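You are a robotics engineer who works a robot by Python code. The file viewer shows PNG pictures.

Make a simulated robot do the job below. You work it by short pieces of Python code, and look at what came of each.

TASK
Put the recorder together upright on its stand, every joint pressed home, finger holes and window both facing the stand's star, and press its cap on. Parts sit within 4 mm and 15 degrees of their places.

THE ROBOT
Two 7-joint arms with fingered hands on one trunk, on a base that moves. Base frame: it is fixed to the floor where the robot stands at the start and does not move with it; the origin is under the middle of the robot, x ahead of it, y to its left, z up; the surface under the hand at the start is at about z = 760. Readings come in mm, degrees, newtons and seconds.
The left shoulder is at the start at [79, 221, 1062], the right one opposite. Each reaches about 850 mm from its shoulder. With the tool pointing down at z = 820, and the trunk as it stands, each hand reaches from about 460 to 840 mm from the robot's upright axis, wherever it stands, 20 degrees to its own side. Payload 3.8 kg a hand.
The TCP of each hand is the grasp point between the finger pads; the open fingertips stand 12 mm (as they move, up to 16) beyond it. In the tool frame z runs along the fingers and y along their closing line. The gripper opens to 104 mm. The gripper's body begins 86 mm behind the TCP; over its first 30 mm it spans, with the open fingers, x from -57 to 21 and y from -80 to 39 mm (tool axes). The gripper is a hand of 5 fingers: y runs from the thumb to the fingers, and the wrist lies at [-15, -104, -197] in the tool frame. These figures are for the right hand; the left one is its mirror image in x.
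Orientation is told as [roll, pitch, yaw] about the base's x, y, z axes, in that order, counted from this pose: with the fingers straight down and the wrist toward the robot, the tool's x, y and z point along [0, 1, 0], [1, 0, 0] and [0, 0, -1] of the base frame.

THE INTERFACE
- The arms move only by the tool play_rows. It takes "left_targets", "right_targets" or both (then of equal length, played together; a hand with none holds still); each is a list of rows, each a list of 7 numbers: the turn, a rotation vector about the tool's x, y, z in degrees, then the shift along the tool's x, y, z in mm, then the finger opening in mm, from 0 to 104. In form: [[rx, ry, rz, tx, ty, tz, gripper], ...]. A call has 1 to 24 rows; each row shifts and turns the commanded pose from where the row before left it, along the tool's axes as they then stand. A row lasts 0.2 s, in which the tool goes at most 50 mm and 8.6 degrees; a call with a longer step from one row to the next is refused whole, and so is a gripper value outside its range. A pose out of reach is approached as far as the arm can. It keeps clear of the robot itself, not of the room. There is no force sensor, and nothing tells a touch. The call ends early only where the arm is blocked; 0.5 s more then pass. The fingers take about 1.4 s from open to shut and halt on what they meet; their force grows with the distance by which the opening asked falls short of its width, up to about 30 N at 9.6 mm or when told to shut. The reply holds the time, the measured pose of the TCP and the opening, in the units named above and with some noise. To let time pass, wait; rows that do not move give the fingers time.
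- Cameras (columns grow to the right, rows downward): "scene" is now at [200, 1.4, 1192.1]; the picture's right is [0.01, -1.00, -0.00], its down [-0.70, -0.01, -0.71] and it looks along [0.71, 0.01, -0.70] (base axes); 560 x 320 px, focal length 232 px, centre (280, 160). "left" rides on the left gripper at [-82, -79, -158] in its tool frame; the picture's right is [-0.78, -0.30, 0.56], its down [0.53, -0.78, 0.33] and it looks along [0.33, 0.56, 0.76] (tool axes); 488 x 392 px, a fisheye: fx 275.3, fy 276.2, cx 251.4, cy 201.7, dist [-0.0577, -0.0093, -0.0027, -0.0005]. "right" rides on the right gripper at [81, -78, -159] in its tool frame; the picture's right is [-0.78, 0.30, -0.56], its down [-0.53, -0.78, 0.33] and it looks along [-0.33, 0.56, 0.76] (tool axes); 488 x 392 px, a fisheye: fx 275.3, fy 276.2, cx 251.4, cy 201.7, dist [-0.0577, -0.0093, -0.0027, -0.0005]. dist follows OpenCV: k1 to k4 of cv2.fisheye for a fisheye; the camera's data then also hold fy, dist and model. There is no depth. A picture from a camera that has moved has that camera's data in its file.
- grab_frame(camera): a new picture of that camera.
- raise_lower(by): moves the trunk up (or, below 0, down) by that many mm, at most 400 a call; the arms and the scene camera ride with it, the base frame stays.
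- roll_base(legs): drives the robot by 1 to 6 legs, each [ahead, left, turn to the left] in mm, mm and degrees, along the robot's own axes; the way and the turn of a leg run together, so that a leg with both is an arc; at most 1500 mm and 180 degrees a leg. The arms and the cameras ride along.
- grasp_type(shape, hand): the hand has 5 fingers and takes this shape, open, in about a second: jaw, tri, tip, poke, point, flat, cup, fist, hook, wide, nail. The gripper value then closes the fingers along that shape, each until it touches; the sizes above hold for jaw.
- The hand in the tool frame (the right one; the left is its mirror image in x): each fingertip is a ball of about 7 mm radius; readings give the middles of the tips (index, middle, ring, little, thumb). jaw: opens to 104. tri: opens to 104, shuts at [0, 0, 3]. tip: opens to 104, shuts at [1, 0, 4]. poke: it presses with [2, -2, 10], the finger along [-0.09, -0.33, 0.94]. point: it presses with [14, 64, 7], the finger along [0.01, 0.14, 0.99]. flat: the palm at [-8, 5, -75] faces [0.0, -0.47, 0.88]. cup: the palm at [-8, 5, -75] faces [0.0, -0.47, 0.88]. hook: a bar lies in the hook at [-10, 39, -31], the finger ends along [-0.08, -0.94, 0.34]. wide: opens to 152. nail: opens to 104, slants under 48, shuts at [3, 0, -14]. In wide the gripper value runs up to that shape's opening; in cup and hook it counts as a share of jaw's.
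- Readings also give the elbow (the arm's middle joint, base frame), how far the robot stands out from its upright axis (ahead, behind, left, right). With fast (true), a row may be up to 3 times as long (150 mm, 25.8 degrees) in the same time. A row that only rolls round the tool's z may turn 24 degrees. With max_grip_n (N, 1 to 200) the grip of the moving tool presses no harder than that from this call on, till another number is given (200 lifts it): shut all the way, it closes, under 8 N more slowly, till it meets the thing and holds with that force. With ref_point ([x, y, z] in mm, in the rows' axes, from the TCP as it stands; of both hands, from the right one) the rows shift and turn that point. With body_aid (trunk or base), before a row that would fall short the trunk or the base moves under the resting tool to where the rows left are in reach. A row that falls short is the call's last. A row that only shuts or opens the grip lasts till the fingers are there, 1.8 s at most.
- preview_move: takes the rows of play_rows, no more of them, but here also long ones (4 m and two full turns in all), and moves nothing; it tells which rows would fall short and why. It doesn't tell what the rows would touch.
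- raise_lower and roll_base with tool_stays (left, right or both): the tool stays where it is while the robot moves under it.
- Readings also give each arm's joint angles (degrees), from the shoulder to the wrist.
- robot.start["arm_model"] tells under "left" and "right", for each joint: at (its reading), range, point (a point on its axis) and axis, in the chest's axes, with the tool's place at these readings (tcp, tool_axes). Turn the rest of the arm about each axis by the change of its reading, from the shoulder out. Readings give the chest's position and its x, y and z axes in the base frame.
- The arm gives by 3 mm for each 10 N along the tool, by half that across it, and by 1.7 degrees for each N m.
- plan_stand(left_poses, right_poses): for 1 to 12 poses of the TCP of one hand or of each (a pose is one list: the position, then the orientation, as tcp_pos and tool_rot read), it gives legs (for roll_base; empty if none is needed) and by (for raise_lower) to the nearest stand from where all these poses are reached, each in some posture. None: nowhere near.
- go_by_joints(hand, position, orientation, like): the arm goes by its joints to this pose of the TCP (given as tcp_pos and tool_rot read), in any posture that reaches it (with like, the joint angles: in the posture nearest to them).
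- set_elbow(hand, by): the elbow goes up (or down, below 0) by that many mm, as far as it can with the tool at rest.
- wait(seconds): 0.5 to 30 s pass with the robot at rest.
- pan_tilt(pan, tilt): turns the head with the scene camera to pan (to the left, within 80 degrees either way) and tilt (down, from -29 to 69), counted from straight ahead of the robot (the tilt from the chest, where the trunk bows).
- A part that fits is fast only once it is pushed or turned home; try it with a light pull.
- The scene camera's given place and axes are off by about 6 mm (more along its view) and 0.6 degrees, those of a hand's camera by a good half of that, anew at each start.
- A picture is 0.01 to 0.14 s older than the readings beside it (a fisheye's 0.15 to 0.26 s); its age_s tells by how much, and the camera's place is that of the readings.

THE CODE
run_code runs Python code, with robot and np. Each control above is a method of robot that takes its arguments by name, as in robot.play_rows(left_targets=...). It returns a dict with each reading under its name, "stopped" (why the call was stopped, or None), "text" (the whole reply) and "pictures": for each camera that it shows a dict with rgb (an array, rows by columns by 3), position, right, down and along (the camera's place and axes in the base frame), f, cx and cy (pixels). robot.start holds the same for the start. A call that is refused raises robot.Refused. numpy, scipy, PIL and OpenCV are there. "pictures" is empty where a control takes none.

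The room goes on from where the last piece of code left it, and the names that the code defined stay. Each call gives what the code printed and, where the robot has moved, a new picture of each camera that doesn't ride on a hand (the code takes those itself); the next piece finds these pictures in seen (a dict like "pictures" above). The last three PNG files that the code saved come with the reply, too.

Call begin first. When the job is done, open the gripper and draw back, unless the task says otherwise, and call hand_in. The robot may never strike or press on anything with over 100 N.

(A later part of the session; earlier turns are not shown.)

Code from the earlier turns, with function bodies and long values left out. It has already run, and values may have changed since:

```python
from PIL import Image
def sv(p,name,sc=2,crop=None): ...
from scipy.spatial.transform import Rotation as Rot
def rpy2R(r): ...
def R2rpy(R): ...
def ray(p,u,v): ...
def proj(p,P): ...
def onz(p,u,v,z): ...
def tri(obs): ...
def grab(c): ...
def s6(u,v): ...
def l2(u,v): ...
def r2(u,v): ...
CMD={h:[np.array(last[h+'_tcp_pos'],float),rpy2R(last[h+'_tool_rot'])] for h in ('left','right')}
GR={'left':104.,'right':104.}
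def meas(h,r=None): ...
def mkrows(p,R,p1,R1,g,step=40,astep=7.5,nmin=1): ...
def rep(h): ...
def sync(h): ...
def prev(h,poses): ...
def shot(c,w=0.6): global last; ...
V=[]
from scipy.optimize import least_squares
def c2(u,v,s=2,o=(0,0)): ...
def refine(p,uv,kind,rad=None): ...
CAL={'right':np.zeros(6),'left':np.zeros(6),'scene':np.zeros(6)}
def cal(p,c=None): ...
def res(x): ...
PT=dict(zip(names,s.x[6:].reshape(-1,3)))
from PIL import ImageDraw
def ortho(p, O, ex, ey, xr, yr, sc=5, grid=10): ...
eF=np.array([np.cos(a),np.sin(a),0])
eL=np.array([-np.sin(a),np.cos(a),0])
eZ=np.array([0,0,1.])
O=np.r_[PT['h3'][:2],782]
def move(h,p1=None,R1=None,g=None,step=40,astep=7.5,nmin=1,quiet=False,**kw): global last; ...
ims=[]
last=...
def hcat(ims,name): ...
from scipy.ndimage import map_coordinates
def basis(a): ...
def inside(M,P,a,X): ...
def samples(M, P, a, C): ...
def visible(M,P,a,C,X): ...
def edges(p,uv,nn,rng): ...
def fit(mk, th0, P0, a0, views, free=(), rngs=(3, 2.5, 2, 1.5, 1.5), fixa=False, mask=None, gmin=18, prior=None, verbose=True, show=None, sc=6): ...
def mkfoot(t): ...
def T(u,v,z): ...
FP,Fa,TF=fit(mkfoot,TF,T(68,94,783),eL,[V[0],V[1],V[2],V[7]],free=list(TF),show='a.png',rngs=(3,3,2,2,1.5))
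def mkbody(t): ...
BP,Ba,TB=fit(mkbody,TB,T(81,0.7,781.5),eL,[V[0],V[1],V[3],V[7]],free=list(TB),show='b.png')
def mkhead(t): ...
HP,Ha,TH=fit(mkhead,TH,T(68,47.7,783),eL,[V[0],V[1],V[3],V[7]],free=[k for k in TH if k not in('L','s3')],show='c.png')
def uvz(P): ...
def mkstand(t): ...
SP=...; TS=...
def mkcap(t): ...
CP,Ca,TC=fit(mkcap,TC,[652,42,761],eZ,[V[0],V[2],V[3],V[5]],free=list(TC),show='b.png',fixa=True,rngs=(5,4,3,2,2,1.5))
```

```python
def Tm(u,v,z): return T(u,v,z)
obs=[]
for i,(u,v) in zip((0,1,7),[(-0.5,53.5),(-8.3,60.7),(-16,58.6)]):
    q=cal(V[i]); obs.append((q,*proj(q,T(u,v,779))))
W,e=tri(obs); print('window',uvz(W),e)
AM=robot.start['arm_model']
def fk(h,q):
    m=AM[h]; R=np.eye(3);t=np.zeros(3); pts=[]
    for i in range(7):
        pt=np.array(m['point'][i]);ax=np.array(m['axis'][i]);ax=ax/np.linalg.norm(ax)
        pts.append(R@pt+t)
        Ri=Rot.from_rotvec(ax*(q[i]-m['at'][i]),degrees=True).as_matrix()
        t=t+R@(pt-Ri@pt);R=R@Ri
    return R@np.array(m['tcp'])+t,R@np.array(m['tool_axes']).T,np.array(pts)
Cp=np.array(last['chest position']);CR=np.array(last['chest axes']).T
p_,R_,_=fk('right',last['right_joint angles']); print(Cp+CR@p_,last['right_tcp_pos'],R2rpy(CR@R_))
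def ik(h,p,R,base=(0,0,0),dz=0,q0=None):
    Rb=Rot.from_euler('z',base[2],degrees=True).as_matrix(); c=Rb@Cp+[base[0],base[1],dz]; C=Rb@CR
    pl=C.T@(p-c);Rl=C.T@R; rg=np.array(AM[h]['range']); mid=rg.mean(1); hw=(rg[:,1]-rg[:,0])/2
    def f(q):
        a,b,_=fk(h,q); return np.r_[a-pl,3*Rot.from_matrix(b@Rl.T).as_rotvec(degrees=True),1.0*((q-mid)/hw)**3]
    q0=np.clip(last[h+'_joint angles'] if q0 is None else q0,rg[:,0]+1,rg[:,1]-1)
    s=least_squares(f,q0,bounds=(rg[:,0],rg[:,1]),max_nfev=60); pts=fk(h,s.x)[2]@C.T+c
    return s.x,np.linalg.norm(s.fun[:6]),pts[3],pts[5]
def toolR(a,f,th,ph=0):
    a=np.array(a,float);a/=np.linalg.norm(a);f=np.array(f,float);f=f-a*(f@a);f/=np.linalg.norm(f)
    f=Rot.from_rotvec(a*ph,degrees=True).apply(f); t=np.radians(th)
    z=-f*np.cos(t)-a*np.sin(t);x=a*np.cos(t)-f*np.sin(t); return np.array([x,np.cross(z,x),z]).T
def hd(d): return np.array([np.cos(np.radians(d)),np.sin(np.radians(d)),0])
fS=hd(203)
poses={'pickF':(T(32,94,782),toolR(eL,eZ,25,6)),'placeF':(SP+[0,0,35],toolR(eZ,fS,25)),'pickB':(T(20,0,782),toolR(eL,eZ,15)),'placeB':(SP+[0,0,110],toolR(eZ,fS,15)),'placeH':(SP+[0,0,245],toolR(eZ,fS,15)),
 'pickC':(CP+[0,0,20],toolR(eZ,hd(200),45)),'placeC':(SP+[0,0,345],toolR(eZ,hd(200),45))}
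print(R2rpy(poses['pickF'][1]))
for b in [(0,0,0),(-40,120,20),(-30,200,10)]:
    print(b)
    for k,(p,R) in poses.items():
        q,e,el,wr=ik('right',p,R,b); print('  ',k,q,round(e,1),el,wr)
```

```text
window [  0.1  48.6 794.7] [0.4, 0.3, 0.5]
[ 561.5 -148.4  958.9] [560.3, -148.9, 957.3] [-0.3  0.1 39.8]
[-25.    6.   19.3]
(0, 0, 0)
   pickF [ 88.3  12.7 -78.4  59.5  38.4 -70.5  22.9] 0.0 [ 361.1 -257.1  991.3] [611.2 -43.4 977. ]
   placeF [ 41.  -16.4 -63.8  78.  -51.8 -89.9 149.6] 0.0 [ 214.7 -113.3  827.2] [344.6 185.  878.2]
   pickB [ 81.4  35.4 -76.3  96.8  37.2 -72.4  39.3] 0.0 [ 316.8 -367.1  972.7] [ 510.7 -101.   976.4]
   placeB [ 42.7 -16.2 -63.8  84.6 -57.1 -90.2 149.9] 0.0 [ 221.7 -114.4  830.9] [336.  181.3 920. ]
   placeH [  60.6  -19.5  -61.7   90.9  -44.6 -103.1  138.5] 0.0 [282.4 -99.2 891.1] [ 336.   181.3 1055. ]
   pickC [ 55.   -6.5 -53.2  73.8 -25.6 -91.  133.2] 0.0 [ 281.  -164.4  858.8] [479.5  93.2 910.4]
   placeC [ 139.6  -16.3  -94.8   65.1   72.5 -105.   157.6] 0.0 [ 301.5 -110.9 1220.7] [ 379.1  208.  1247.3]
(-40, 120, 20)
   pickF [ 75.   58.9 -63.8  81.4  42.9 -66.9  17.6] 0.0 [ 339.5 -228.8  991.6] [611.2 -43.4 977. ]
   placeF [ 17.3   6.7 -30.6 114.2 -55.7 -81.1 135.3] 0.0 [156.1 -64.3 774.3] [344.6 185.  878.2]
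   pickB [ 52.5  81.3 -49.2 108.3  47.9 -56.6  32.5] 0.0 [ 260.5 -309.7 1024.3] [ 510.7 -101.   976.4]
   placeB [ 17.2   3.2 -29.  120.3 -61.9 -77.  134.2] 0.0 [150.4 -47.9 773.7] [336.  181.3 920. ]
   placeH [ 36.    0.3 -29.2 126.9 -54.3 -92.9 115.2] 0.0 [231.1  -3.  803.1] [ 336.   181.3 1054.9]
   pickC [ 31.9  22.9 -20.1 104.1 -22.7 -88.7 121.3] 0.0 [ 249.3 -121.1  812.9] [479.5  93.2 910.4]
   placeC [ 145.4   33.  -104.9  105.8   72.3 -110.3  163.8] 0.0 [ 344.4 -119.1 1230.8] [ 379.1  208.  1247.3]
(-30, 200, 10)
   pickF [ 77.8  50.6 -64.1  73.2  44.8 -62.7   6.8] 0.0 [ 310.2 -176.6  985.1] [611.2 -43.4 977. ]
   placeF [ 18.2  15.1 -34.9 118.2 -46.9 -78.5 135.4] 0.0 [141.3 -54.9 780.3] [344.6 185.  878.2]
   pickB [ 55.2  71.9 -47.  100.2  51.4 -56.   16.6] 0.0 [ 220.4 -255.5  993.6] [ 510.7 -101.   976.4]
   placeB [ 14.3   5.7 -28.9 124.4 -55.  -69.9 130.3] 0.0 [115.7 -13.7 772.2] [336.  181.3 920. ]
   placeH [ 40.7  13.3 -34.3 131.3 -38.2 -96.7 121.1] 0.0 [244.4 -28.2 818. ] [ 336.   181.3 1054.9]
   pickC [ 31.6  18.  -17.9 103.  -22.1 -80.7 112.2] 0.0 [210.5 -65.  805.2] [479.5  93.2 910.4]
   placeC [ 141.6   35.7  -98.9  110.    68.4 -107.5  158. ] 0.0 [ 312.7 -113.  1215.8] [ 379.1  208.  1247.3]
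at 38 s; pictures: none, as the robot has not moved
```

```python
for b in [(-80,190,12),(-100,230,5),(-60,150,15)]:
    print(b)
    for k,(p,R) in poses.items():
        q,e,el,wr=ik('right',p,R,b); print('  ',k,q,round(e,1),el,wr)
r=robot.pan_tilt(pan=75,tilt=45); sv(grab('scene'),'a.png',2)
r=robot.pan_tilt(pan=20,tilt=65); sv(grab('scene'),'b.png',2)
last=robot.pan_tilt(pan=0,tilt=30)
```

```text
(-80, 190, 12)
   pickF [ 80.1  41.9 -60.   56.   43.9 -60.1  -1.4] 0.0 [ 295.4 -136.4  982.7] [611.2 -43.4 977. ]
   placeF [ 19.9   5.6 -25.4 110.2 -48.7 -70.  129.4] 0.0 [102.3 -13.5 776.6] [344.6 185.  878.2]
   pickB [ 64.9  66.8 -54.4  89.   53.3 -55.2  12.7] 0.0 [ 212.  -238.8  991. ] [ 510.7 -101.   976.4]
   placeB [ 21.5   5.6 -25.3 116.4 -51.4 -68.9 131.1] 0.0 [110.2 -11.9 778.3] [336.  181.3 920. ]
   placeH [ 40.8   7.  -26.7 122.9 -39.7 -88.1 117.4] 0.0 [199.6   0.6 815.9] [ 336.   181.3 1054.9]
   pickC [ 38.9  17.6 -17.8  92.  -20.9 -77.4 113.1] 0.0 [200.9 -58.  821.2] [479.5  93.2 910.4]
   placeC [ 136.3   34.9  -97.3  101.2   62.2 -105.8  152.3] 0.0 [ 286.7 -104.3 1198.2] [ 379.1  208.  1247.3]
(-100, 230, 5)
   pickF [ 90.4  17.5 -52.9  16.4  43.3 -49.3 -23.4] 0.1 [ 284.5  -23.8 1014.7] [611.  -43.4 977. ]
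   placeF [ 25.7   6.1 -27.6 104.3 -43.1 -65.8 128. ] 0.0 [ 84.4   6.6 783.8] [344.6 185.  878.2]
   pickB [ 72.6  52.8 -56.3  73.3  55.3 -54.9  -0.2] 0.0 [ 192.3 -185.1  975.9] [ 510.7 -101.   976.4]
   placeB [ 27.    5.9 -26.8 110.6 -45.4 -64.4 130.1] 0.0 [ 90.5   7.8 785.7] [336.  181.3 920. ]
   placeH [ 48.6  13.5 -32.3 116.9 -28.7 -86.4 124. ] 0.0 [186.1 -20.  841.8] [ 336.   181.3 1055. ]
   pickC [ 47.4  14.9 -22.8  80.7 -17.9 -71.1 111.7] 0.0 [182.7 -31.5 841.1] [479.5  93.2 910.4]
   placeC [ 130.5   30.8  -92.2   94.8   57.3 -101.3  145.3] 0.0 [ 246.3  -86.3 1182.1] [ 379.   208.  1247.3]
(-60, 150, 15)
   pickF [ 79.   49.2 -64.5  69.1  43.6 -63.6   9.3] 0.0 [ 316.1 -189.2  986.6] [611.2 -43.4 977. ]
   placeF [ 18.6   3.9 -28.3 111.2 -53.7 -74.4 131.8] 0.0 [123.1 -35.7 774.9] [344.6 185.  878.2]
   pickB [ 58.1  71.2 -49.8  98.7  49.  -57.9  21.8] 0.0 [ 234.1 -278.9  994.4] [ 510.7 -101.   976.4]
   placeB [ 20.5   4.  -28.8 117.3 -56.8 -73.5 133.3] 0.0 [132.3 -34.  776.6] [336.  181.3 920. ]
   placeH [ 39.5   3.2 -29.5 123.8 -46.9 -91.1 117.1] 0.0 [218.1  -6.2 811.3] [ 336.   181.3 1054.9]
   pickC [ 34.7  14.1 -15.8  97.2 -26.5 -81.1 113. ] 0.0 [213.4 -71.2 807.5] [479.5  93.2 910.4]
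   placeC [ 140.7   32.  -101.2  102.3   67.4 -107.7  158.3] 0.0 [ 314.1 -113.4 1217.1] [ 379.1  208.  1247.3]
at 43 s; pictures: scene, a.png, b.png
```

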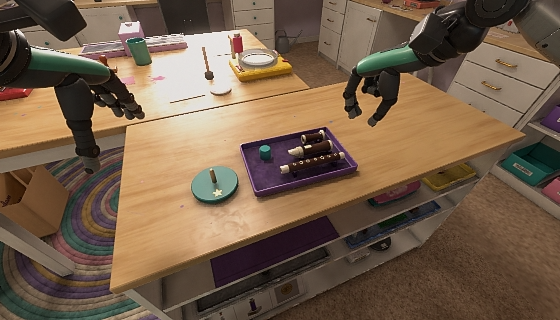

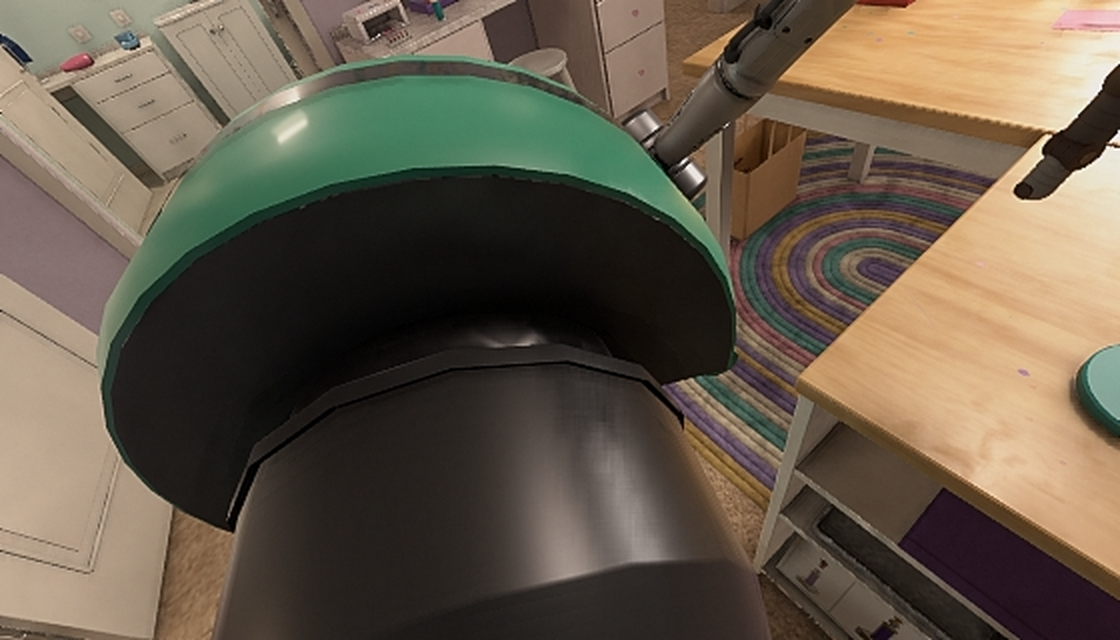

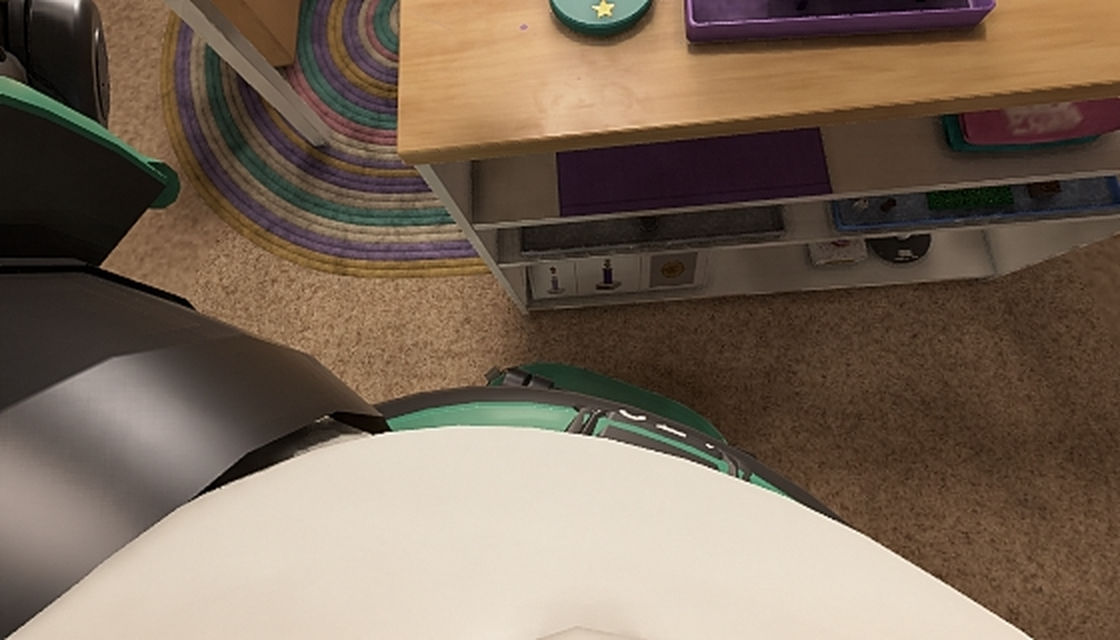

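```python
last=robot.roll_base(legs=[[-60,0,0],[0,170,0],[0,0,14]]); print(last['text'])
last=robot.wait(seconds=1); sync('left');sync('right')
last=robot.pan_tilt(pan=-14,tilt=20)
pr=shot('right');pl=shot('left')
def marks(p,pts,name,sc=2):
    q=cal(p); im=Image.fromarray(p['rgb']).resize((int(p['rgb'].shape[1]*sc),int(p['rgb'].shape[0]*sc)),Image.LANCZOS); d=ImageDraw.Draw(im)
    for X in pts:
        u,v=(proj(q,X)+.5)*sc; d.ellipse([u-2,v-2,u+2,v+2],outline=(255,0,0))
    im.save(name)
marks(pr,PT.values(),'a.png');marks(pl,PT.values(),'b.png')
```

```text
time_s: 45.9
left_tcp_pos: [322.8, 513.7, 991.2]
left_tool_rot: [0.1, 0.0, 14.0]
left_grip_width: 103.7
left_shape: jaw
left_fingertips: [[-5.6, 58.7, 2.8], [10.8, 58.3, 3.3], [27.8, 60.5, -0.4], [42.8, 56.4, -19.3], [0.5, -59.3, 1.7]]
left_joint angles: [57.6, 50.2, -10.7, 133.6, 58.1, -114.7, 42.7]
left_elbow: [55.1, 655.1, 945.1]
right_tcp_pos: [521.0, 165.1, 958.1]
right_tool_rot: [-0.3, 0.1, 54.0]
right_grip_width: 22.3
right_shape: tri
right_fingertips: [[9.0, 18.1, 3.7], [-9.1, 18.8, 4.2], [-24.7, -6.8, -56.3], [-36.1, -8.4, -61.9], [-0.2, -19.4, 3.7]]
right_joint angles: [85.5, 51.0, -51.8, 105.9, 78.3, -79.3, 9.0]
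right_elbow: [313.2, -182.8, 1015.9]
trunk travel left (down, up): [-151.0, 305.0]
robot x, y, heading: [-58.2, 174.3, 14.2]
stands out: [619.0, 349.0, 521.0, 513.0]
chest position: [-20.6, 180.4, 1072.1]
chest axes: [[0.9411, 0.2368, -0.2414], [-0.2439, 0.9698, 0.0006], [0.2343, 0.0583, 0.9704]]
head pan, tilt: [0.1, 30.0]
at 49 s; pictures: scene, a.png, b.png
```

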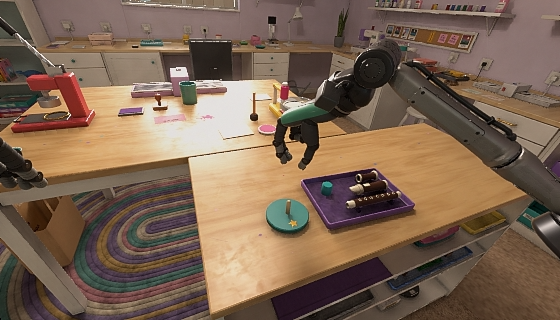

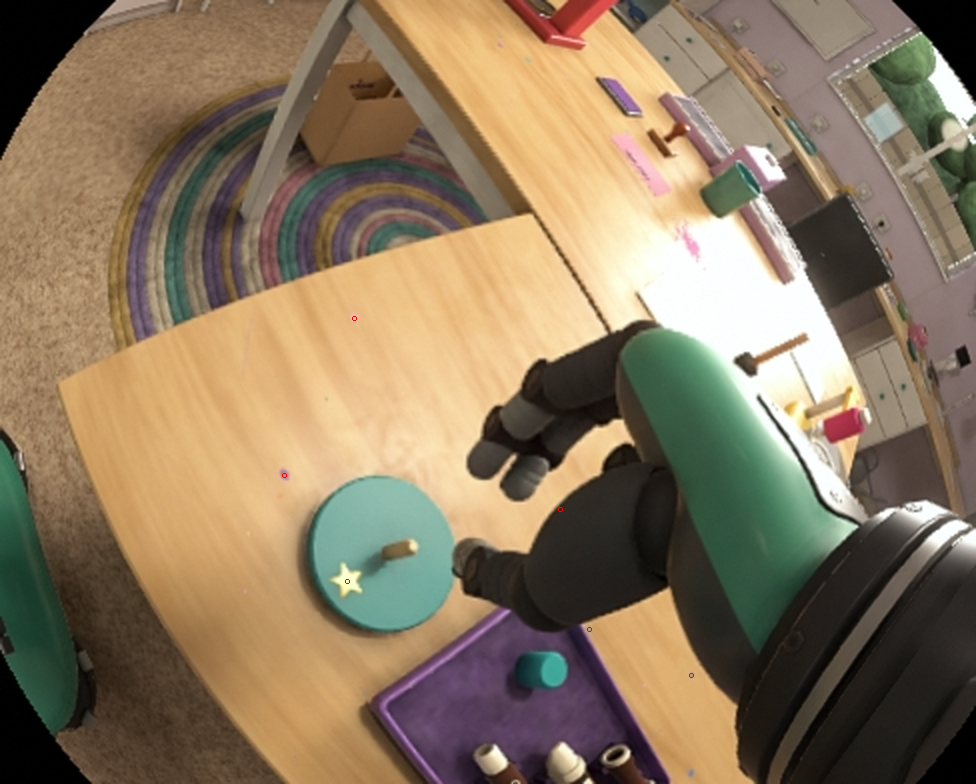

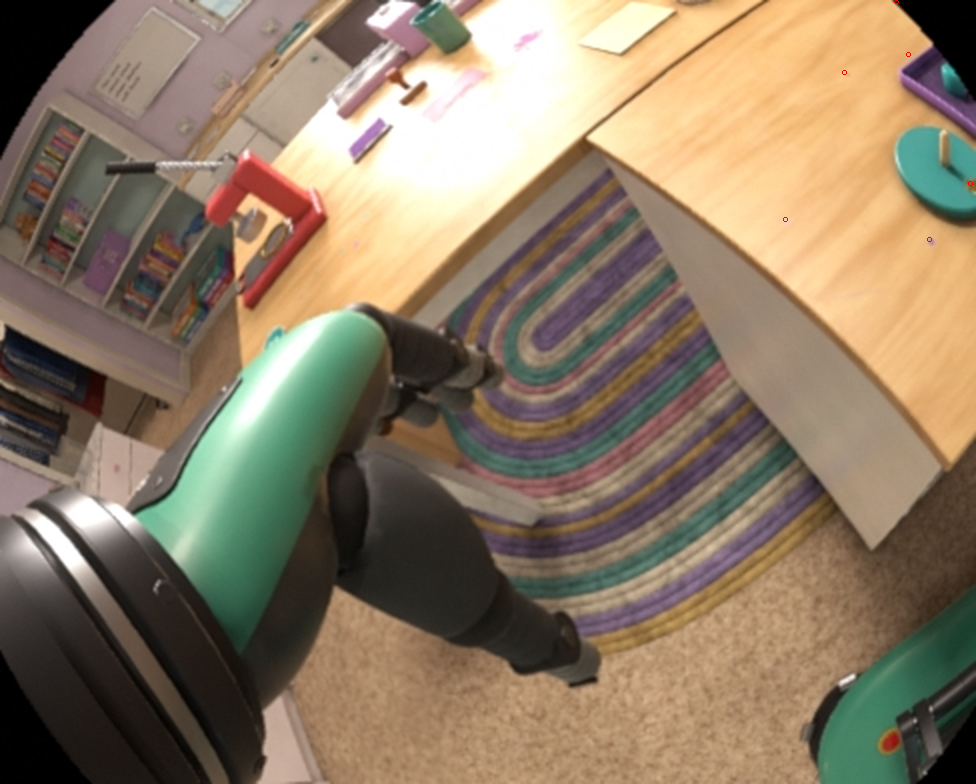

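```python
Cp0,CR0=Cp,CR
Cp=np.array(last['chest position']);CR=np.array(last['chest axes']).T
move('right',[620,-200,980],rpy2R([0,0,25]))
camL=np.array([-82,-79,-158.])
def lpose(C,yaw,pitch=0,roll=0):
    R=Rot.from_euler('z',yaw,degrees=True).as_matrix()@rpy2R([roll,pitch,0]); return np.array(C,float)-R@camL,R
LV=[]
for C,yaw,pitch in [([470,280,1040],-30,0),([540,110,1040],-30,0),([570,180,1030],-65,-10),([480,350,980],-67,-15)]:
    p,R=lpose(C,yaw,pitch); print(p,ik('left',p,R)[:2])
    if move('left',p,R): LV.append(shot('left'))
    else: break
for i,p in enumerate(LV): marks(p,PT.values(),f'l{i}.png',1.6)
hcat([Image.open('l0.png'),Image.open('l1.png')],'a.png');hcat([Image.open('l2.png'),Image.open('l3.png')],'b.png')
import os
for i in range(4): os.remove(f'l{i}.png')
```

```text
right pos [ 617.5 -203.5  978.4] rpy [-0.1  0.  25.2] err [-2.5 -3.5 -1.6] aerr [-0.1 -0.   0.2] w 22.3 q [ 80.9  76.  -40.6  74.9  87.3 -78.8 -16.1] stop None
[579.4 311.5 882. ] (array([ 87.8,  17.6, -62. ,  73. ,  64.9, -69.6,   4.4]), np.float64(0.015794702192423703))
left pos [577.2 311.6 882.2] rpy [ -0.2  -0.1 -30. ] err [-2.2  0.1  0.2] aerr [-0.2  0.  -0. ] w 103.7 q [ 79.9  12.5 -48.5  73.5  54.1 -76.7   0.3] stop None
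[649.4 141.5 882. ] (array([105.2, -23. , -89.6,  17.3,  92.8, -52. ,  -4.3]), np.float64(8.461784527639582))
STOPPED time_s: 56.5
left_tcp_pos: [642.3, 159.7, 881.6]
left_tool_rot: [-0.2, -0.1, -30.0]
left_grip_width: 103.7
left_shape: jaw
left_fingertips: [[-5.6, 58.7, 2.8], [10.8, 58.3, 3.3], [27.8, 60.5, -0.4], [42.8, 56.4, -19.3], [0.5, -59.3, 1.7]]
left_joint angles: [100.7, -22.9, -62.2, 16.7, 65.9, -58.3, -7.5]
left_elbow: [244.9, 333.0, 1060.0]
left hand out of reach, approached as far as the arm can: row 5 (row 5: joint 2 at its end (1 is at the shoulder); short by 21.0 mm and 0.0 degrees)
right_tcp_pos: [618.4, -202.8, 979.7]
right_tool_rot: [-0.2, 0.0, 25.2]
right_grip_width: 22.3
right_shape: tri
right_fingertips: [[9.0, 18.1, 3.7], [-9.1, 18.8, 4.2], [-24.7, -6.8, -56.3], [-36.1, -8.4, -61.9], [-0.2, -19.4, 3.7]]
right_joint angles: [80.9, 75.8, -40.7, 74.8, 87.1, -78.7, -16.2]
right_elbow: [227.9, -269.7, 1046.8]
left joints allow a turn about the tool's z of: [0.0, -30.0]
trunk travel left (down, up): [-151.0, 305.0]
robot x, y, heading: [-58.2, 174.5, 14.2]
stands out: [760.0, 349.0, 343.0, 606.0]
chest position: [-20.4, 180.0, 1073.1]
chest axes: [[0.9414, 0.2359, -0.2409], [-0.243, 0.97, 0.0003], [0.2337, 0.0583, 0.9706]]
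head pan, tilt: [-13.9, 20.1]
Traceback (most recent call last):
  File "code16", line 14, in <module>
    hcat([Image.open('l0.png'),Image.open('l1.png')],'a.png');hcat([Image.open('l2.png'),Image.open('l3.png')],'b.png')
                               ~~~~~~~~~~^^^^^^^^^^
FileNotFoundError: [Errno 2] No such file or directory: 'l1.png'
at 56 s; pictures: scene, l0.png
```

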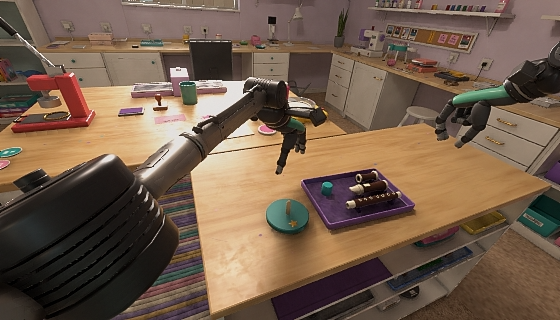

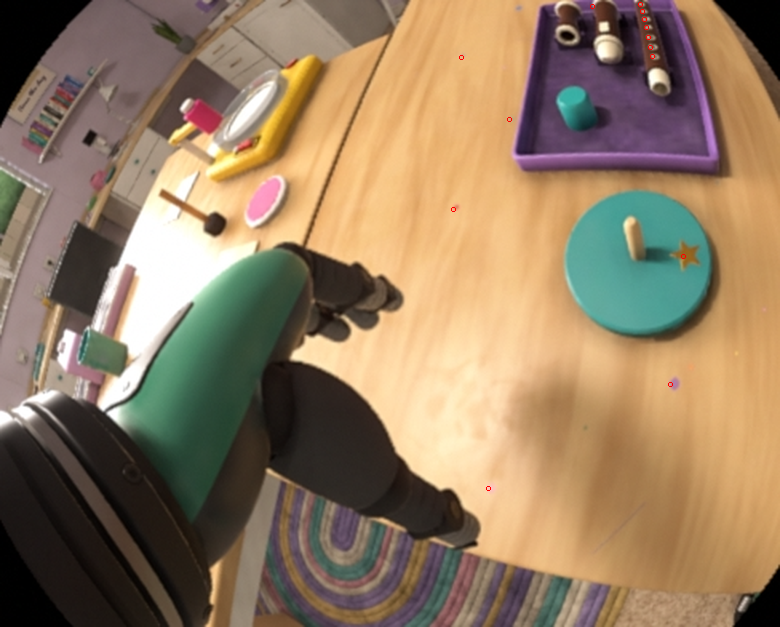

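```python
LV.append(shot('left'))
for C,yaw,pitch in [([520,230,1030],-60,-10),([480,350,980],-67,-15),([440,240,1000],-5,0)]:
    p,R=lpose(C,yaw,pitch); q,e,_,_=ik('left',p,R); print(p,q,e)
    if e<1 and move('left',p,R): LV.append(shot('left'))
for i,p in enumerate(LV): marks(p,PT.values(),f'l{i}.png',1.6)
ims=[Image.open(f'l{i}.png').copy() for i in range(len(LV))]
for i in range(len(LV)): os.remove(f'l{i}.png')
hcat(ims[1:3],'a.png');hcat(ims[3:],'b.png')
```

```text
[643.6 179.9 888.1] [ 99.2 -19.1 -43.1  11.1  78.5 -61.9 -55.5] 6.108177839066499
[601.3 274.2 847.8] [ 85.4   7.5 -56.1  45.4  97.1 -65.8 -57.9] 0.0030415195104050575
left pos [600.4 274.5 847.9] rpy [  0.5 -15.1 -67. ] err [-0.9  0.3  0.1] aerr [ 0.1 -0.5  0.1] w 103.7 q [ 85.7   8.3 -57.3  46.5  97.9 -65.1 -57.4] stop None
[525.8 314.8 842. ] [ 93.1  27.9 -80.8  94.5  53.  -69.7  50.4] 0.0009396274076014877
left pos [527.1 316.2 843.2] rpy [ 0.2 -0.2 -4.8] err [1.3 1.4 1.2] aerr [ 0.2 -0.2  0.2] w 103.7 q [ 86.   26.3 -72.   94.5  47.8 -74.5  46.6] stop None
Traceback (most recent call last):
  File "code17", line 8, in <module>
    for i in range(len(LV)): os.remove(f'l{i}.png')
                             ^^
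NameError: name 'os' is not defined. Did you forget to import 'os'?
at 62 s; pictures: scene, l1.png, l2.png, l3.png
```

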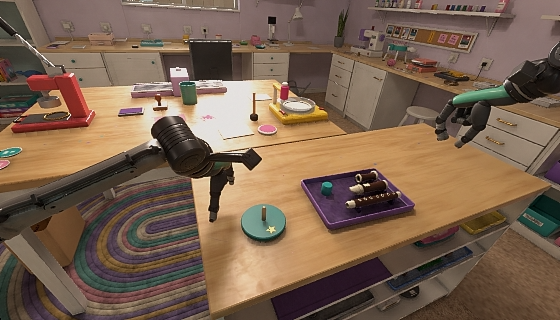

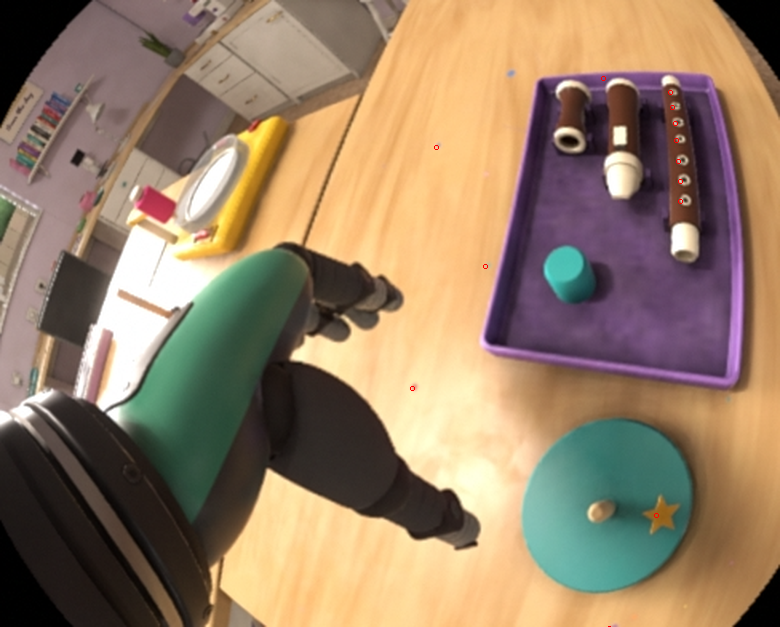

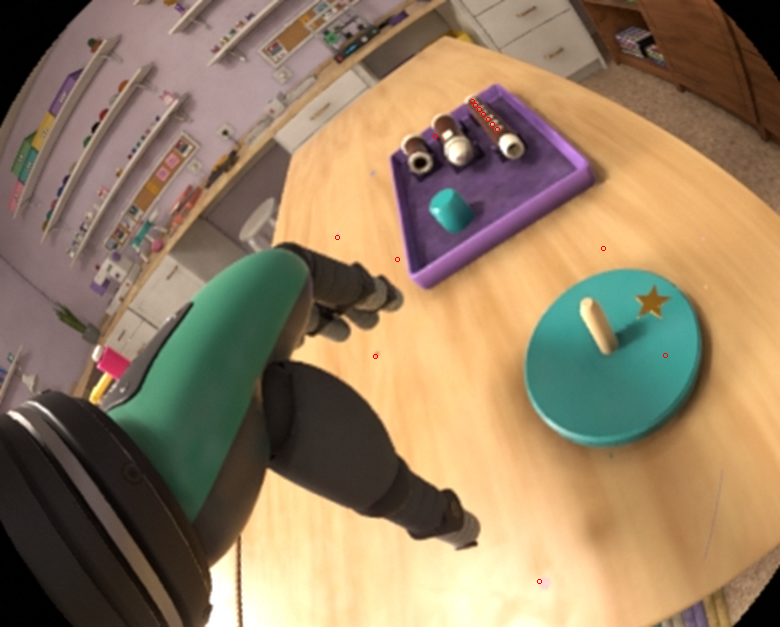

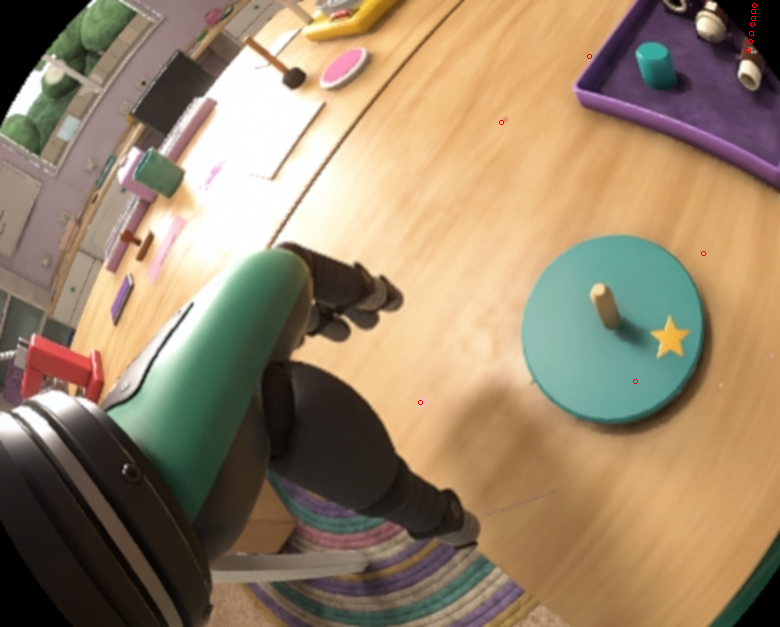

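```python
import os
rawL={0:dict(red=(456,207),pur=(675,383),pk2=(492,488),star=(686,255)),
1:dict(red=(415,386),star=(661,515),bs=(439,146),h0=(686,200),h1=(684,179),h2=(683,160),h3=(680,139),h4=(678,122),h5=(676,106),h6=(673,92)),
2:dict(red=(378,354),pk2=(545,583)),3:dict(red=(505,119),pk2=(425,402))}
OL=[]
for i,d in rawL.items():
    for n,uv in d.items():
        uv=c2(*uv,1.6); k='hole' if n[0]=='h' else 'star' if n=='star' else 'dot'
        u2=refine(LV[i],uv,k,4 if k!='star' else 14)
        if np.linalg.norm(u2-uv)>1.0: print('far',i,n,u2-uv); u2=uv
        OL.append((LV[i],n,u2))
def resL(x): return np.concatenate([proj(cal(p,x),PT[n])-uv for p,n,uv in OL]+[x[:3]/10,x[3:]/1])
s=least_squares(resL,np.zeros(6),loss='soft_l1',f_scale=0.4); print(np.round(s.x,2).tolist(),np.std(s.fun),np.round(np.sqrt(np.diag(np.linalg.inv(s.jac.T@s.jac)))*np.std(s.fun),2).tolist()); print(s.fun)
CAL['left']=s.x.copy()
SP0=SP.copy(); star0=PT['star'].copy()
fit(mkstand,TS,SP,eZ,[LV[0],LV[1]],fixa=True)
fit(mkcap,TC,CP,eZ,LV,fixa=True)
g=onz(cal(LV[3]),*c2(611,323,1.6),773)
SP,_,_=fit(mkstand,TS,g,eZ,[LV[2],LV[3]],fixa=True,show='a.png')
st,e=tri([(cal(LV[2]),*refine(LV[2],c2(653,302,1.6),'star')),(cal(LV[3]),*refine(LV[3],c2(670,338,1.6),'star'))])
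print(st,e,'moved',SP-SP0,np.linalg.norm(SP-SP0),np.degrees(np.arctan2(*(st-SP)[[1,0]]))%360)
print(last['text'])
```

```text
far 3 pk2 [-0.9  0.5]
[-2.89, 0.94, 3.22, -0.03, 0.15, -0.13] 0.23517486723396178 [0.35, 0.53, 0.26, 0.08, 0.07, 0.05]
[-0.1 -0.1  0.1  0.1  0.1 -0.1  0.5 -0.3  0.   0.1 -0.4  0.  -0.   0.1 -0.1 -0.2  0.1  0.1  0.   0.1 -0.1  0.2  0.4  0.1  0.1 -0.1  0.2 -0.3  0.2  0.5  0.1
 -0.4 -0.4  0.1 -0.7 -0.1 -0.3  0.1  0.3 -0.   0.1 -0.1]
P [555.6 161.8 773.8] a [0.0, -0.0, 1.0] n [70, 70] med 0.12 sd [0.08, 0.09, 0.26, 0.01, 0.01] {}
P [656.7  46.4 760.4] a [-0.0, -0.0, 1.0] n [63, 62, 64, 63] med 0.34 sd [0.22, 0.2, 0.33, 0.01, 0.01] {}
P [530.6 219.2 772.6] a [0.0, -0.0, 1.0] n [70, 70] med 0.26 sd [0.1, 0.13, 0.3, 0.01, 0.01] {}
[500.7 198.7 772.1] [0.7, 0.8] moved [-25.2  58.   -0.7] 63.24594926767144 214.37472808352837
time_s: 62.3
left_tcp_pos: [527.3, 316.2, 843.1]
left_tool_rot: [0.3, -0.2, -4.9]
left_grip_width: 103.7
left_shape: jaw
left_fingertips: [[-5.6, 58.7, 2.8], [10.8, 58.3, 3.3], [27.8, 60.5, -0.4], [42.8, 56.4, -19.3], [0.5, -59.3, 1.7]]
left_joint angles: [86.0, 26.3, -72.0, 94.4, 47.9, -74.4, 46.4]
left_elbow: [191.9, 568.3, 989.1]
right_tcp_pos: [618.4, -202.8, 979.6]
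right_tool_rot: [-0.2, 0.0, 25.2]
right_grip_width: 22.3
right_shape: tri
right_fingertips: [[9.0, 18.1, 3.7], [-9.1, 18.8, 4.2], [-24.7, -6.8, -56.3], [-36.1, -8.4, -61.9], [-0.2, -19.4, 3.7]]
right_joint angles: [80.9, 75.8, -40.7, 74.8, 87.1, -78.7, -16.2]
right_elbow: [226.2, -272.5, 1049.6]
trunk travel left (down, up): [-151.0, 305.0]
robot x, y, heading: [-58.2, 174.4, 14.2]
stands out: [682.0, 349.0, 397.0, 606.0]
chest position: [-19.3, 180.1, 1073.8]
chest axes: [[0.9414, 0.2358, -0.2411], [-0.2429, 0.97, 0.0001], [0.2339, 0.0585, 0.9705]]
head pan, tilt: [-13.9, 20.1]
at 62 s; pictures: a.png
```

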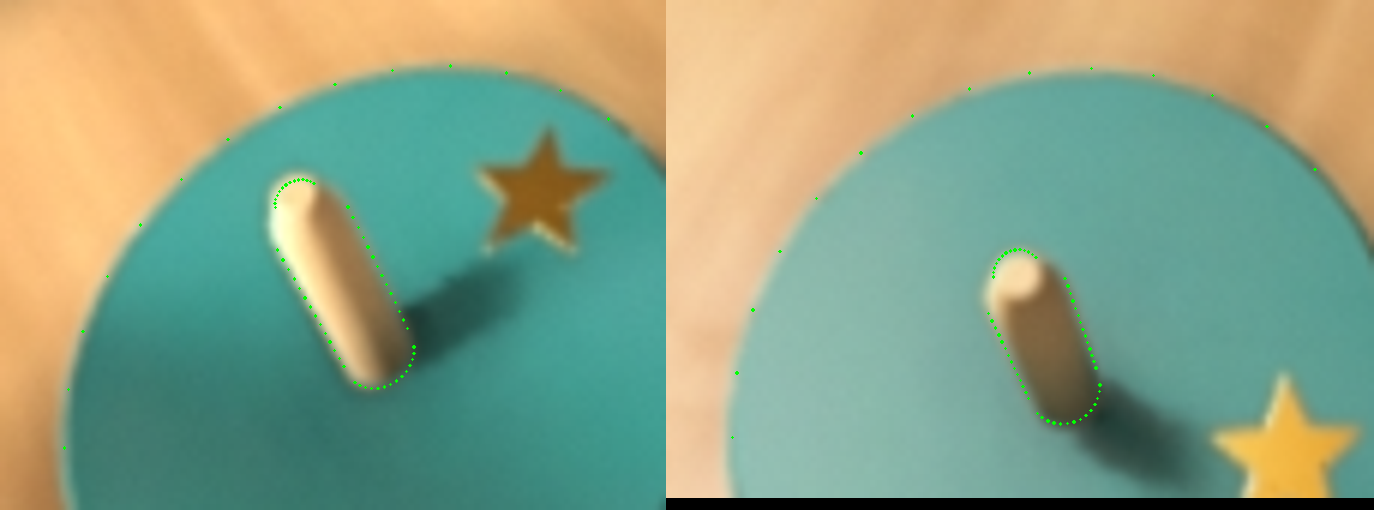

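```python
qa=np.array([100.7,-22.9,-62.2,16.7,65.9,-58.3,-7.5]);qb=np.array([85.7,8.3,-57.3,46.5,97.9,-65.1,-57.4])
tips=np.array(last['left_fingertips'])
for t in np.linspace(0,1,6):
    p,R,_=fk('left',qa+t*(qb-qa)); W=(p+tips@R.T)@CR.T+Cp
    print(round(t,1),'thumb',W[4],'min dist to peg top',np.linalg.norm(W-(SP0+[0,0,40]),axis=1).min().round(0))
move('left',CMD['left'][0]+[0,20,70],step=25)
p,R=lpose([440,380,1040],-45,-5); print(p,ik('left',p,R)[:2])
move('left',p,R,step=25)
pl=shot('left'); fit(mkstand,TS,SP,eZ,[pl],prior=[30,30,.3,.01,.01]); sv(pl,'a.png',2)
```

```text
0.0 thumb [591.2 190.8 878.8] min dist to peg top 80.0
0.2 thumb [592.  217.4 867.9] min dist to peg top 86.0
0.4 thumb [591.5 244.9 857.5] min dist to peg top 101.0
0.6 thumb [589.5 272.9 848. ] min dist to peg top 112.0
0.8 thumb [585.5 300.6 839.7] min dist to peg top 102.0
1.0 thumb [579.3 327.5 833.1] min dist to peg top 99.0
left pos [527.9 336.5 914.2] rpy [ 0.2 -0.2 -4.9] err [2.1 1.7 2.2] aerr [ 0.2 -0.2  0.1] w 103.7 q [ 92.2  27.7 -67.7  94.4  54.9 -79.9  42.5] stop None
[563.4 372.6 889.5] (array([ 88.4,  29.2, -63. ,  74.7,  85.4, -64.7, -20.5]), np.float64(0.0007686642795056834))
left pos [563.4 374.8 890.9] rpy [ -0.1  -5.1 -45. ] err [0.  2.2 1.4] aerr [-0.1 -0.  -0. ] w 103.7 q [ 87.4  28.8 -60.6  74.7  84.1 -66.1 -20.8] stop None
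P [530.5 220.9 772.6] a [0.0, -0.0, 1.0] n [70] med 0.1 sd [0.16, 0.26, 0.3, 0.01, 0.01] {}
at 66 s; pictures: scene, a.png
```

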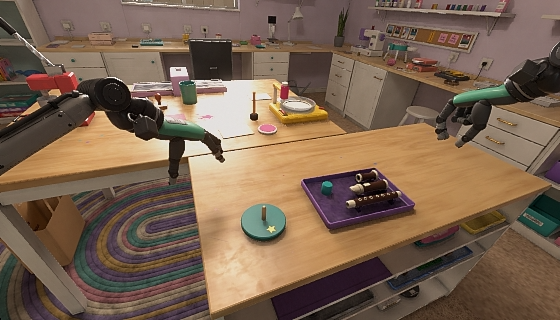

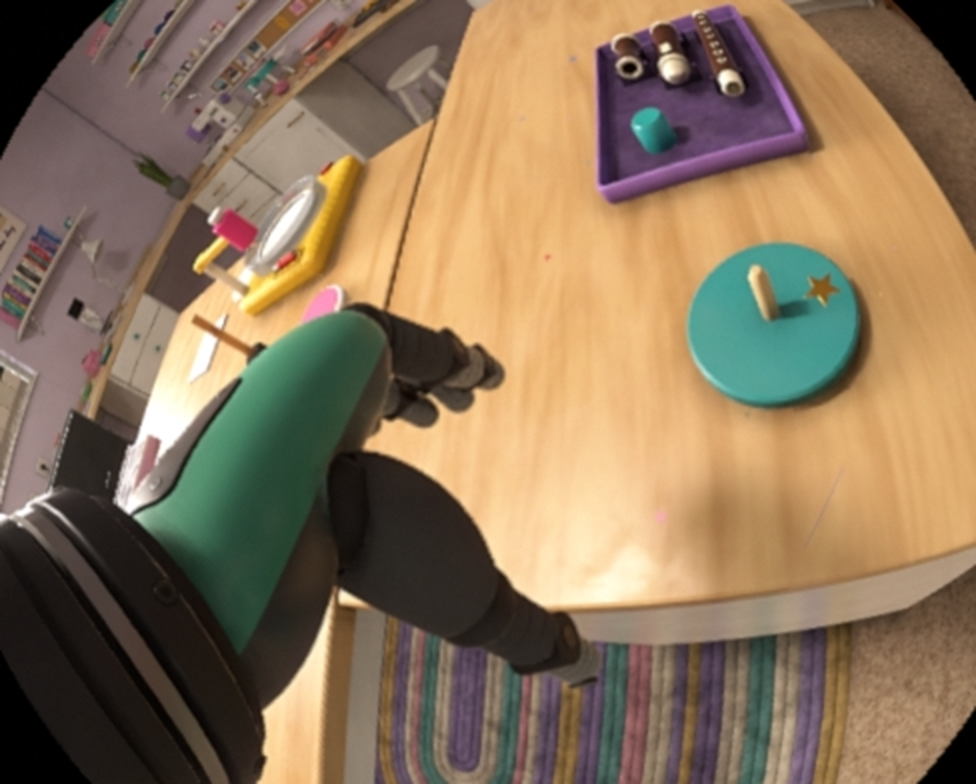

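```python
Rt=rpy2R([0,0,30])
print(ik('right',SP+[0,0,26],Rt)[:2])
move('right',[580,0,950],Rt,g=45)
move('right',SP+[0,0,130],Rt,step=30)
pr=shot('right');pl=shot('left',0)
SP,_,_=fit(mkstand,TS,SP,eZ,[pr,pl],fixa=True,show='b.png')
fit(mkstand,TS,SP,eZ,[pr],prior=[30,30,.3,.01,.01])
sv(pr,'a.png',2)
```

```text
(array([ 81.6,  44.3, -74.7, 105.7,  48.2, -67. ,  47.5]), np.float64(0.0008086244288474661))
right pos [579.1  -1.3 948.1] rpy [ 0.1  0.  29.6] err [-0.9 -1.3 -1.9] aerr [ 0.1  0.  -0.4] w 43.7 q [ 79.8  70.1 -47.3 102.8  77.8 -74.7  12.9] stop None
right pos [531.  217.2 902.3] rpy [ 0.1  0.1 29.6] err [ 0.4 -2.  -0.3] aerr [ 0.   0.1 -0.4] w 43.7 q [ 83.2  41.1 -58.9 107.   54.3 -82.7  41.1] stop None
P [530.9 220.1 771.5] a [-0.0, -0.0, 1.0] n [70, 70] med 0.14 sd [0.15, 0.15, 0.35, 0.01, 0.01] {}
P [530.9 220.1 771.5] a [-0.0, -0.0, 1.0] n [70] med 0.17 sd [0.21, 0.13, 0.31, 0.01, 0.01] {}
at 70 s; pictures: scene, b.png, a.png
```

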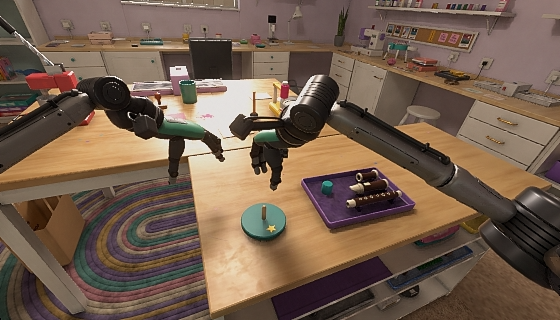

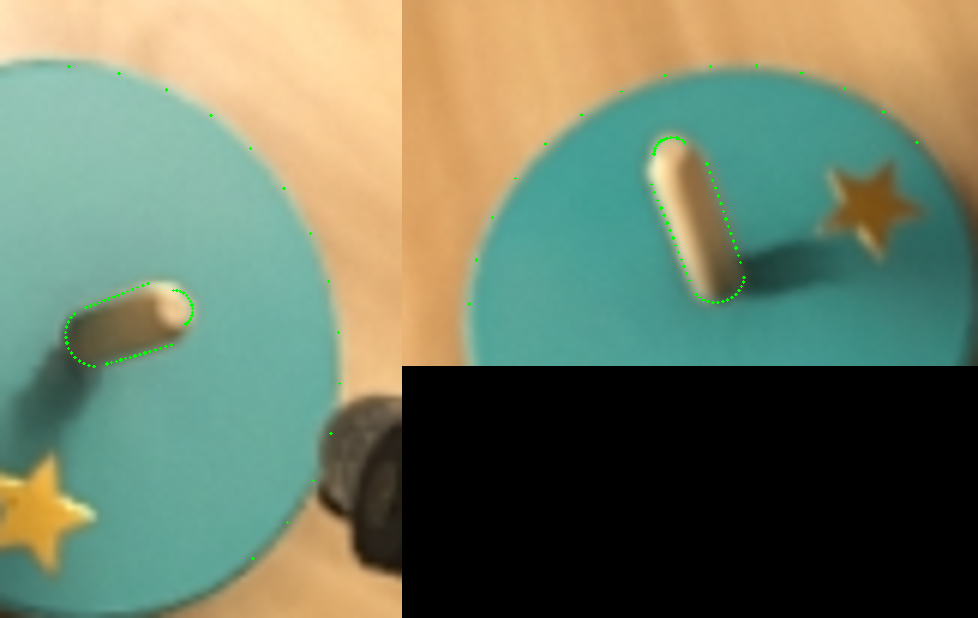

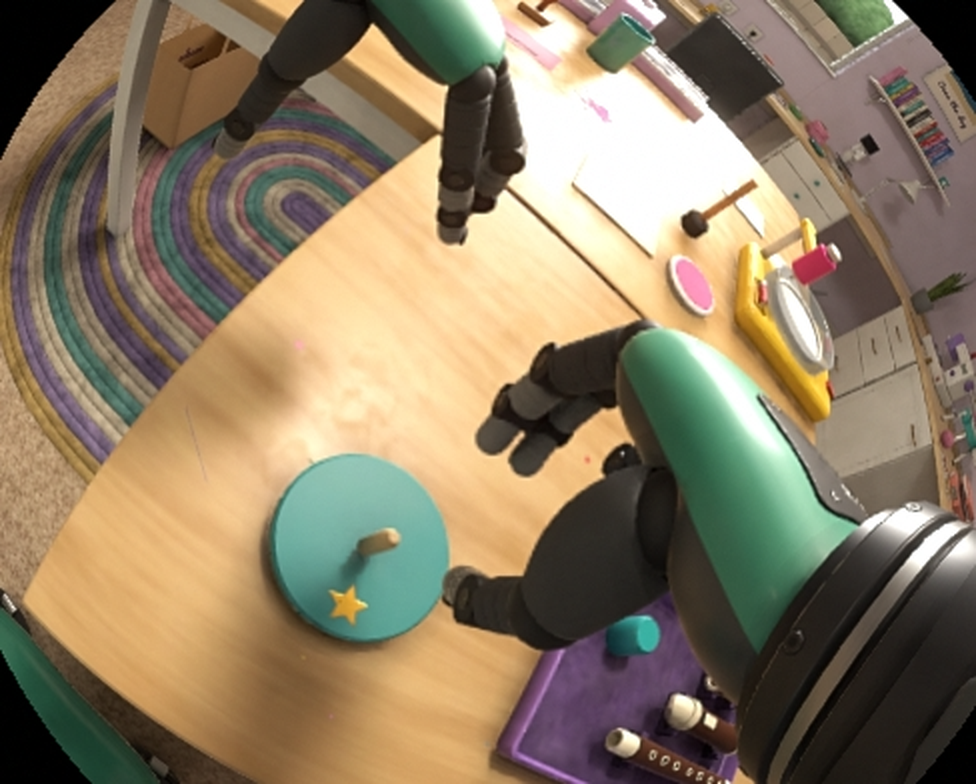

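```python
def settle(w=0.5):
    global last
    last=robot.wait(seconds=w); return last
def servo(h,p,R,n=4,tol=0.45,atol=0.3,gain=0.9,verbose=True):
    for i in range(n):
        settle(); pm,Rm=meas(h); e=np.array(p)-pm; ea=Rot.from_matrix(R@Rm.T).as_rotvec(degrees=True)
        if np.linalg.norm(e)<tol and np.linalg.norm(ea)<atol: break
        if np.linalg.norm(e)>8: print('servo: too large',e); break
        move(h,CMD[h][0]+gain*e,Rot.from_rotvec(gain*ea,degrees=True).as_matrix()@CMD[h][1],quiet=True)
    else:
        settle(); pm,Rm=meas(h); e=np.array(p)-pm; ea=Rot.from_matrix(R@Rm.T).as_rotvec(degrees=True)
    if verbose: print('servo',i,'at',pm,'resid',e,ea,'cmd-meas',CMD[h][0]-pm)
def rel(h,d,**kw): return move(h,CMD[h][0]+np.array(d,float),**kw)
def goto(h,p,R,**kw):
    ok=move(h,p,R,**kw)
    if ok: servo(h,np.array(p,float),R)
    return ok
goto('right',np.r_[SP[:2],835],Rt,step=20)
rel('right',[0,0,-36],step=10); servo('right',np.r_[SP[:2],799],Rt)
move('right',g=0,max_grip_n=10); settle(0.8); rep('right'); print(last['right_fingertips'])
sv(shot('right'),'a.png',4,(130,150,350,350)); sv(shot('left',0),'b.png',4,(290,20,488,220))
```

```text
right pos [532.  218.3 836.5] rpy [ 0.1 -0.1 29.7] err [ 1.1 -1.8  1.5] aerr [ 0.1 -0.  -0.3] w 43.7 q [ 76.2  42.2 -62.5 107.   48.  -75.2  42.5] stop None
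servo 3 at [531.3 219.6 833.9] resid [-0.4  0.5  1.1] [-0.3  0.2 -0. ] cmd-meas [-0.5  1.   0. ]
right pos [530.1 219.2 799. ] rpy [ 0.1 -0.3 30. ] err [-0.7 -1.4  1.1] aerr [ 0.2  0.1 -0.2] w 43.7 q [ 73.9  42.5 -65.5 105.9  44.8 -70.7  43.8] stop None
servo 3 at [530.7 220.4 799.5] resid [ 0.2 -0.3 -0.5] [-0.3  0.1  0.1] cmd-meas [ 0.5  0.4 -0.6]
right pos [531.1 220.2 799.7] rpy [ 0.1 -0.1 29.9] err [-0.1 -0.6  0.8] aerr [ 0.2  0.  -0.1] w 2.1 q [ 73.9  42.3 -65.4 105.8  44.9 -70.9  43.7] stop None
right pos [530.8 219.9 799.6] rpy [ 0.2 -0.1 29.9] err [-0.4 -0.9  0.7] aerr [ 0.3  0.1 -0.1] w 0.8 q [ 73.9  42.4 -65.4 105.8  44.9 -70.8  43.7] stop None
[[9.0, 7.8, 4.3], [-8.6, 2.2, 3.8], [-24.3, -7.3, -62.9], [-36.3, -7.1, -68.7], [0.7, -12.0, 2.2]]
at 86 s; pictures: scene, a.png, b.png
```

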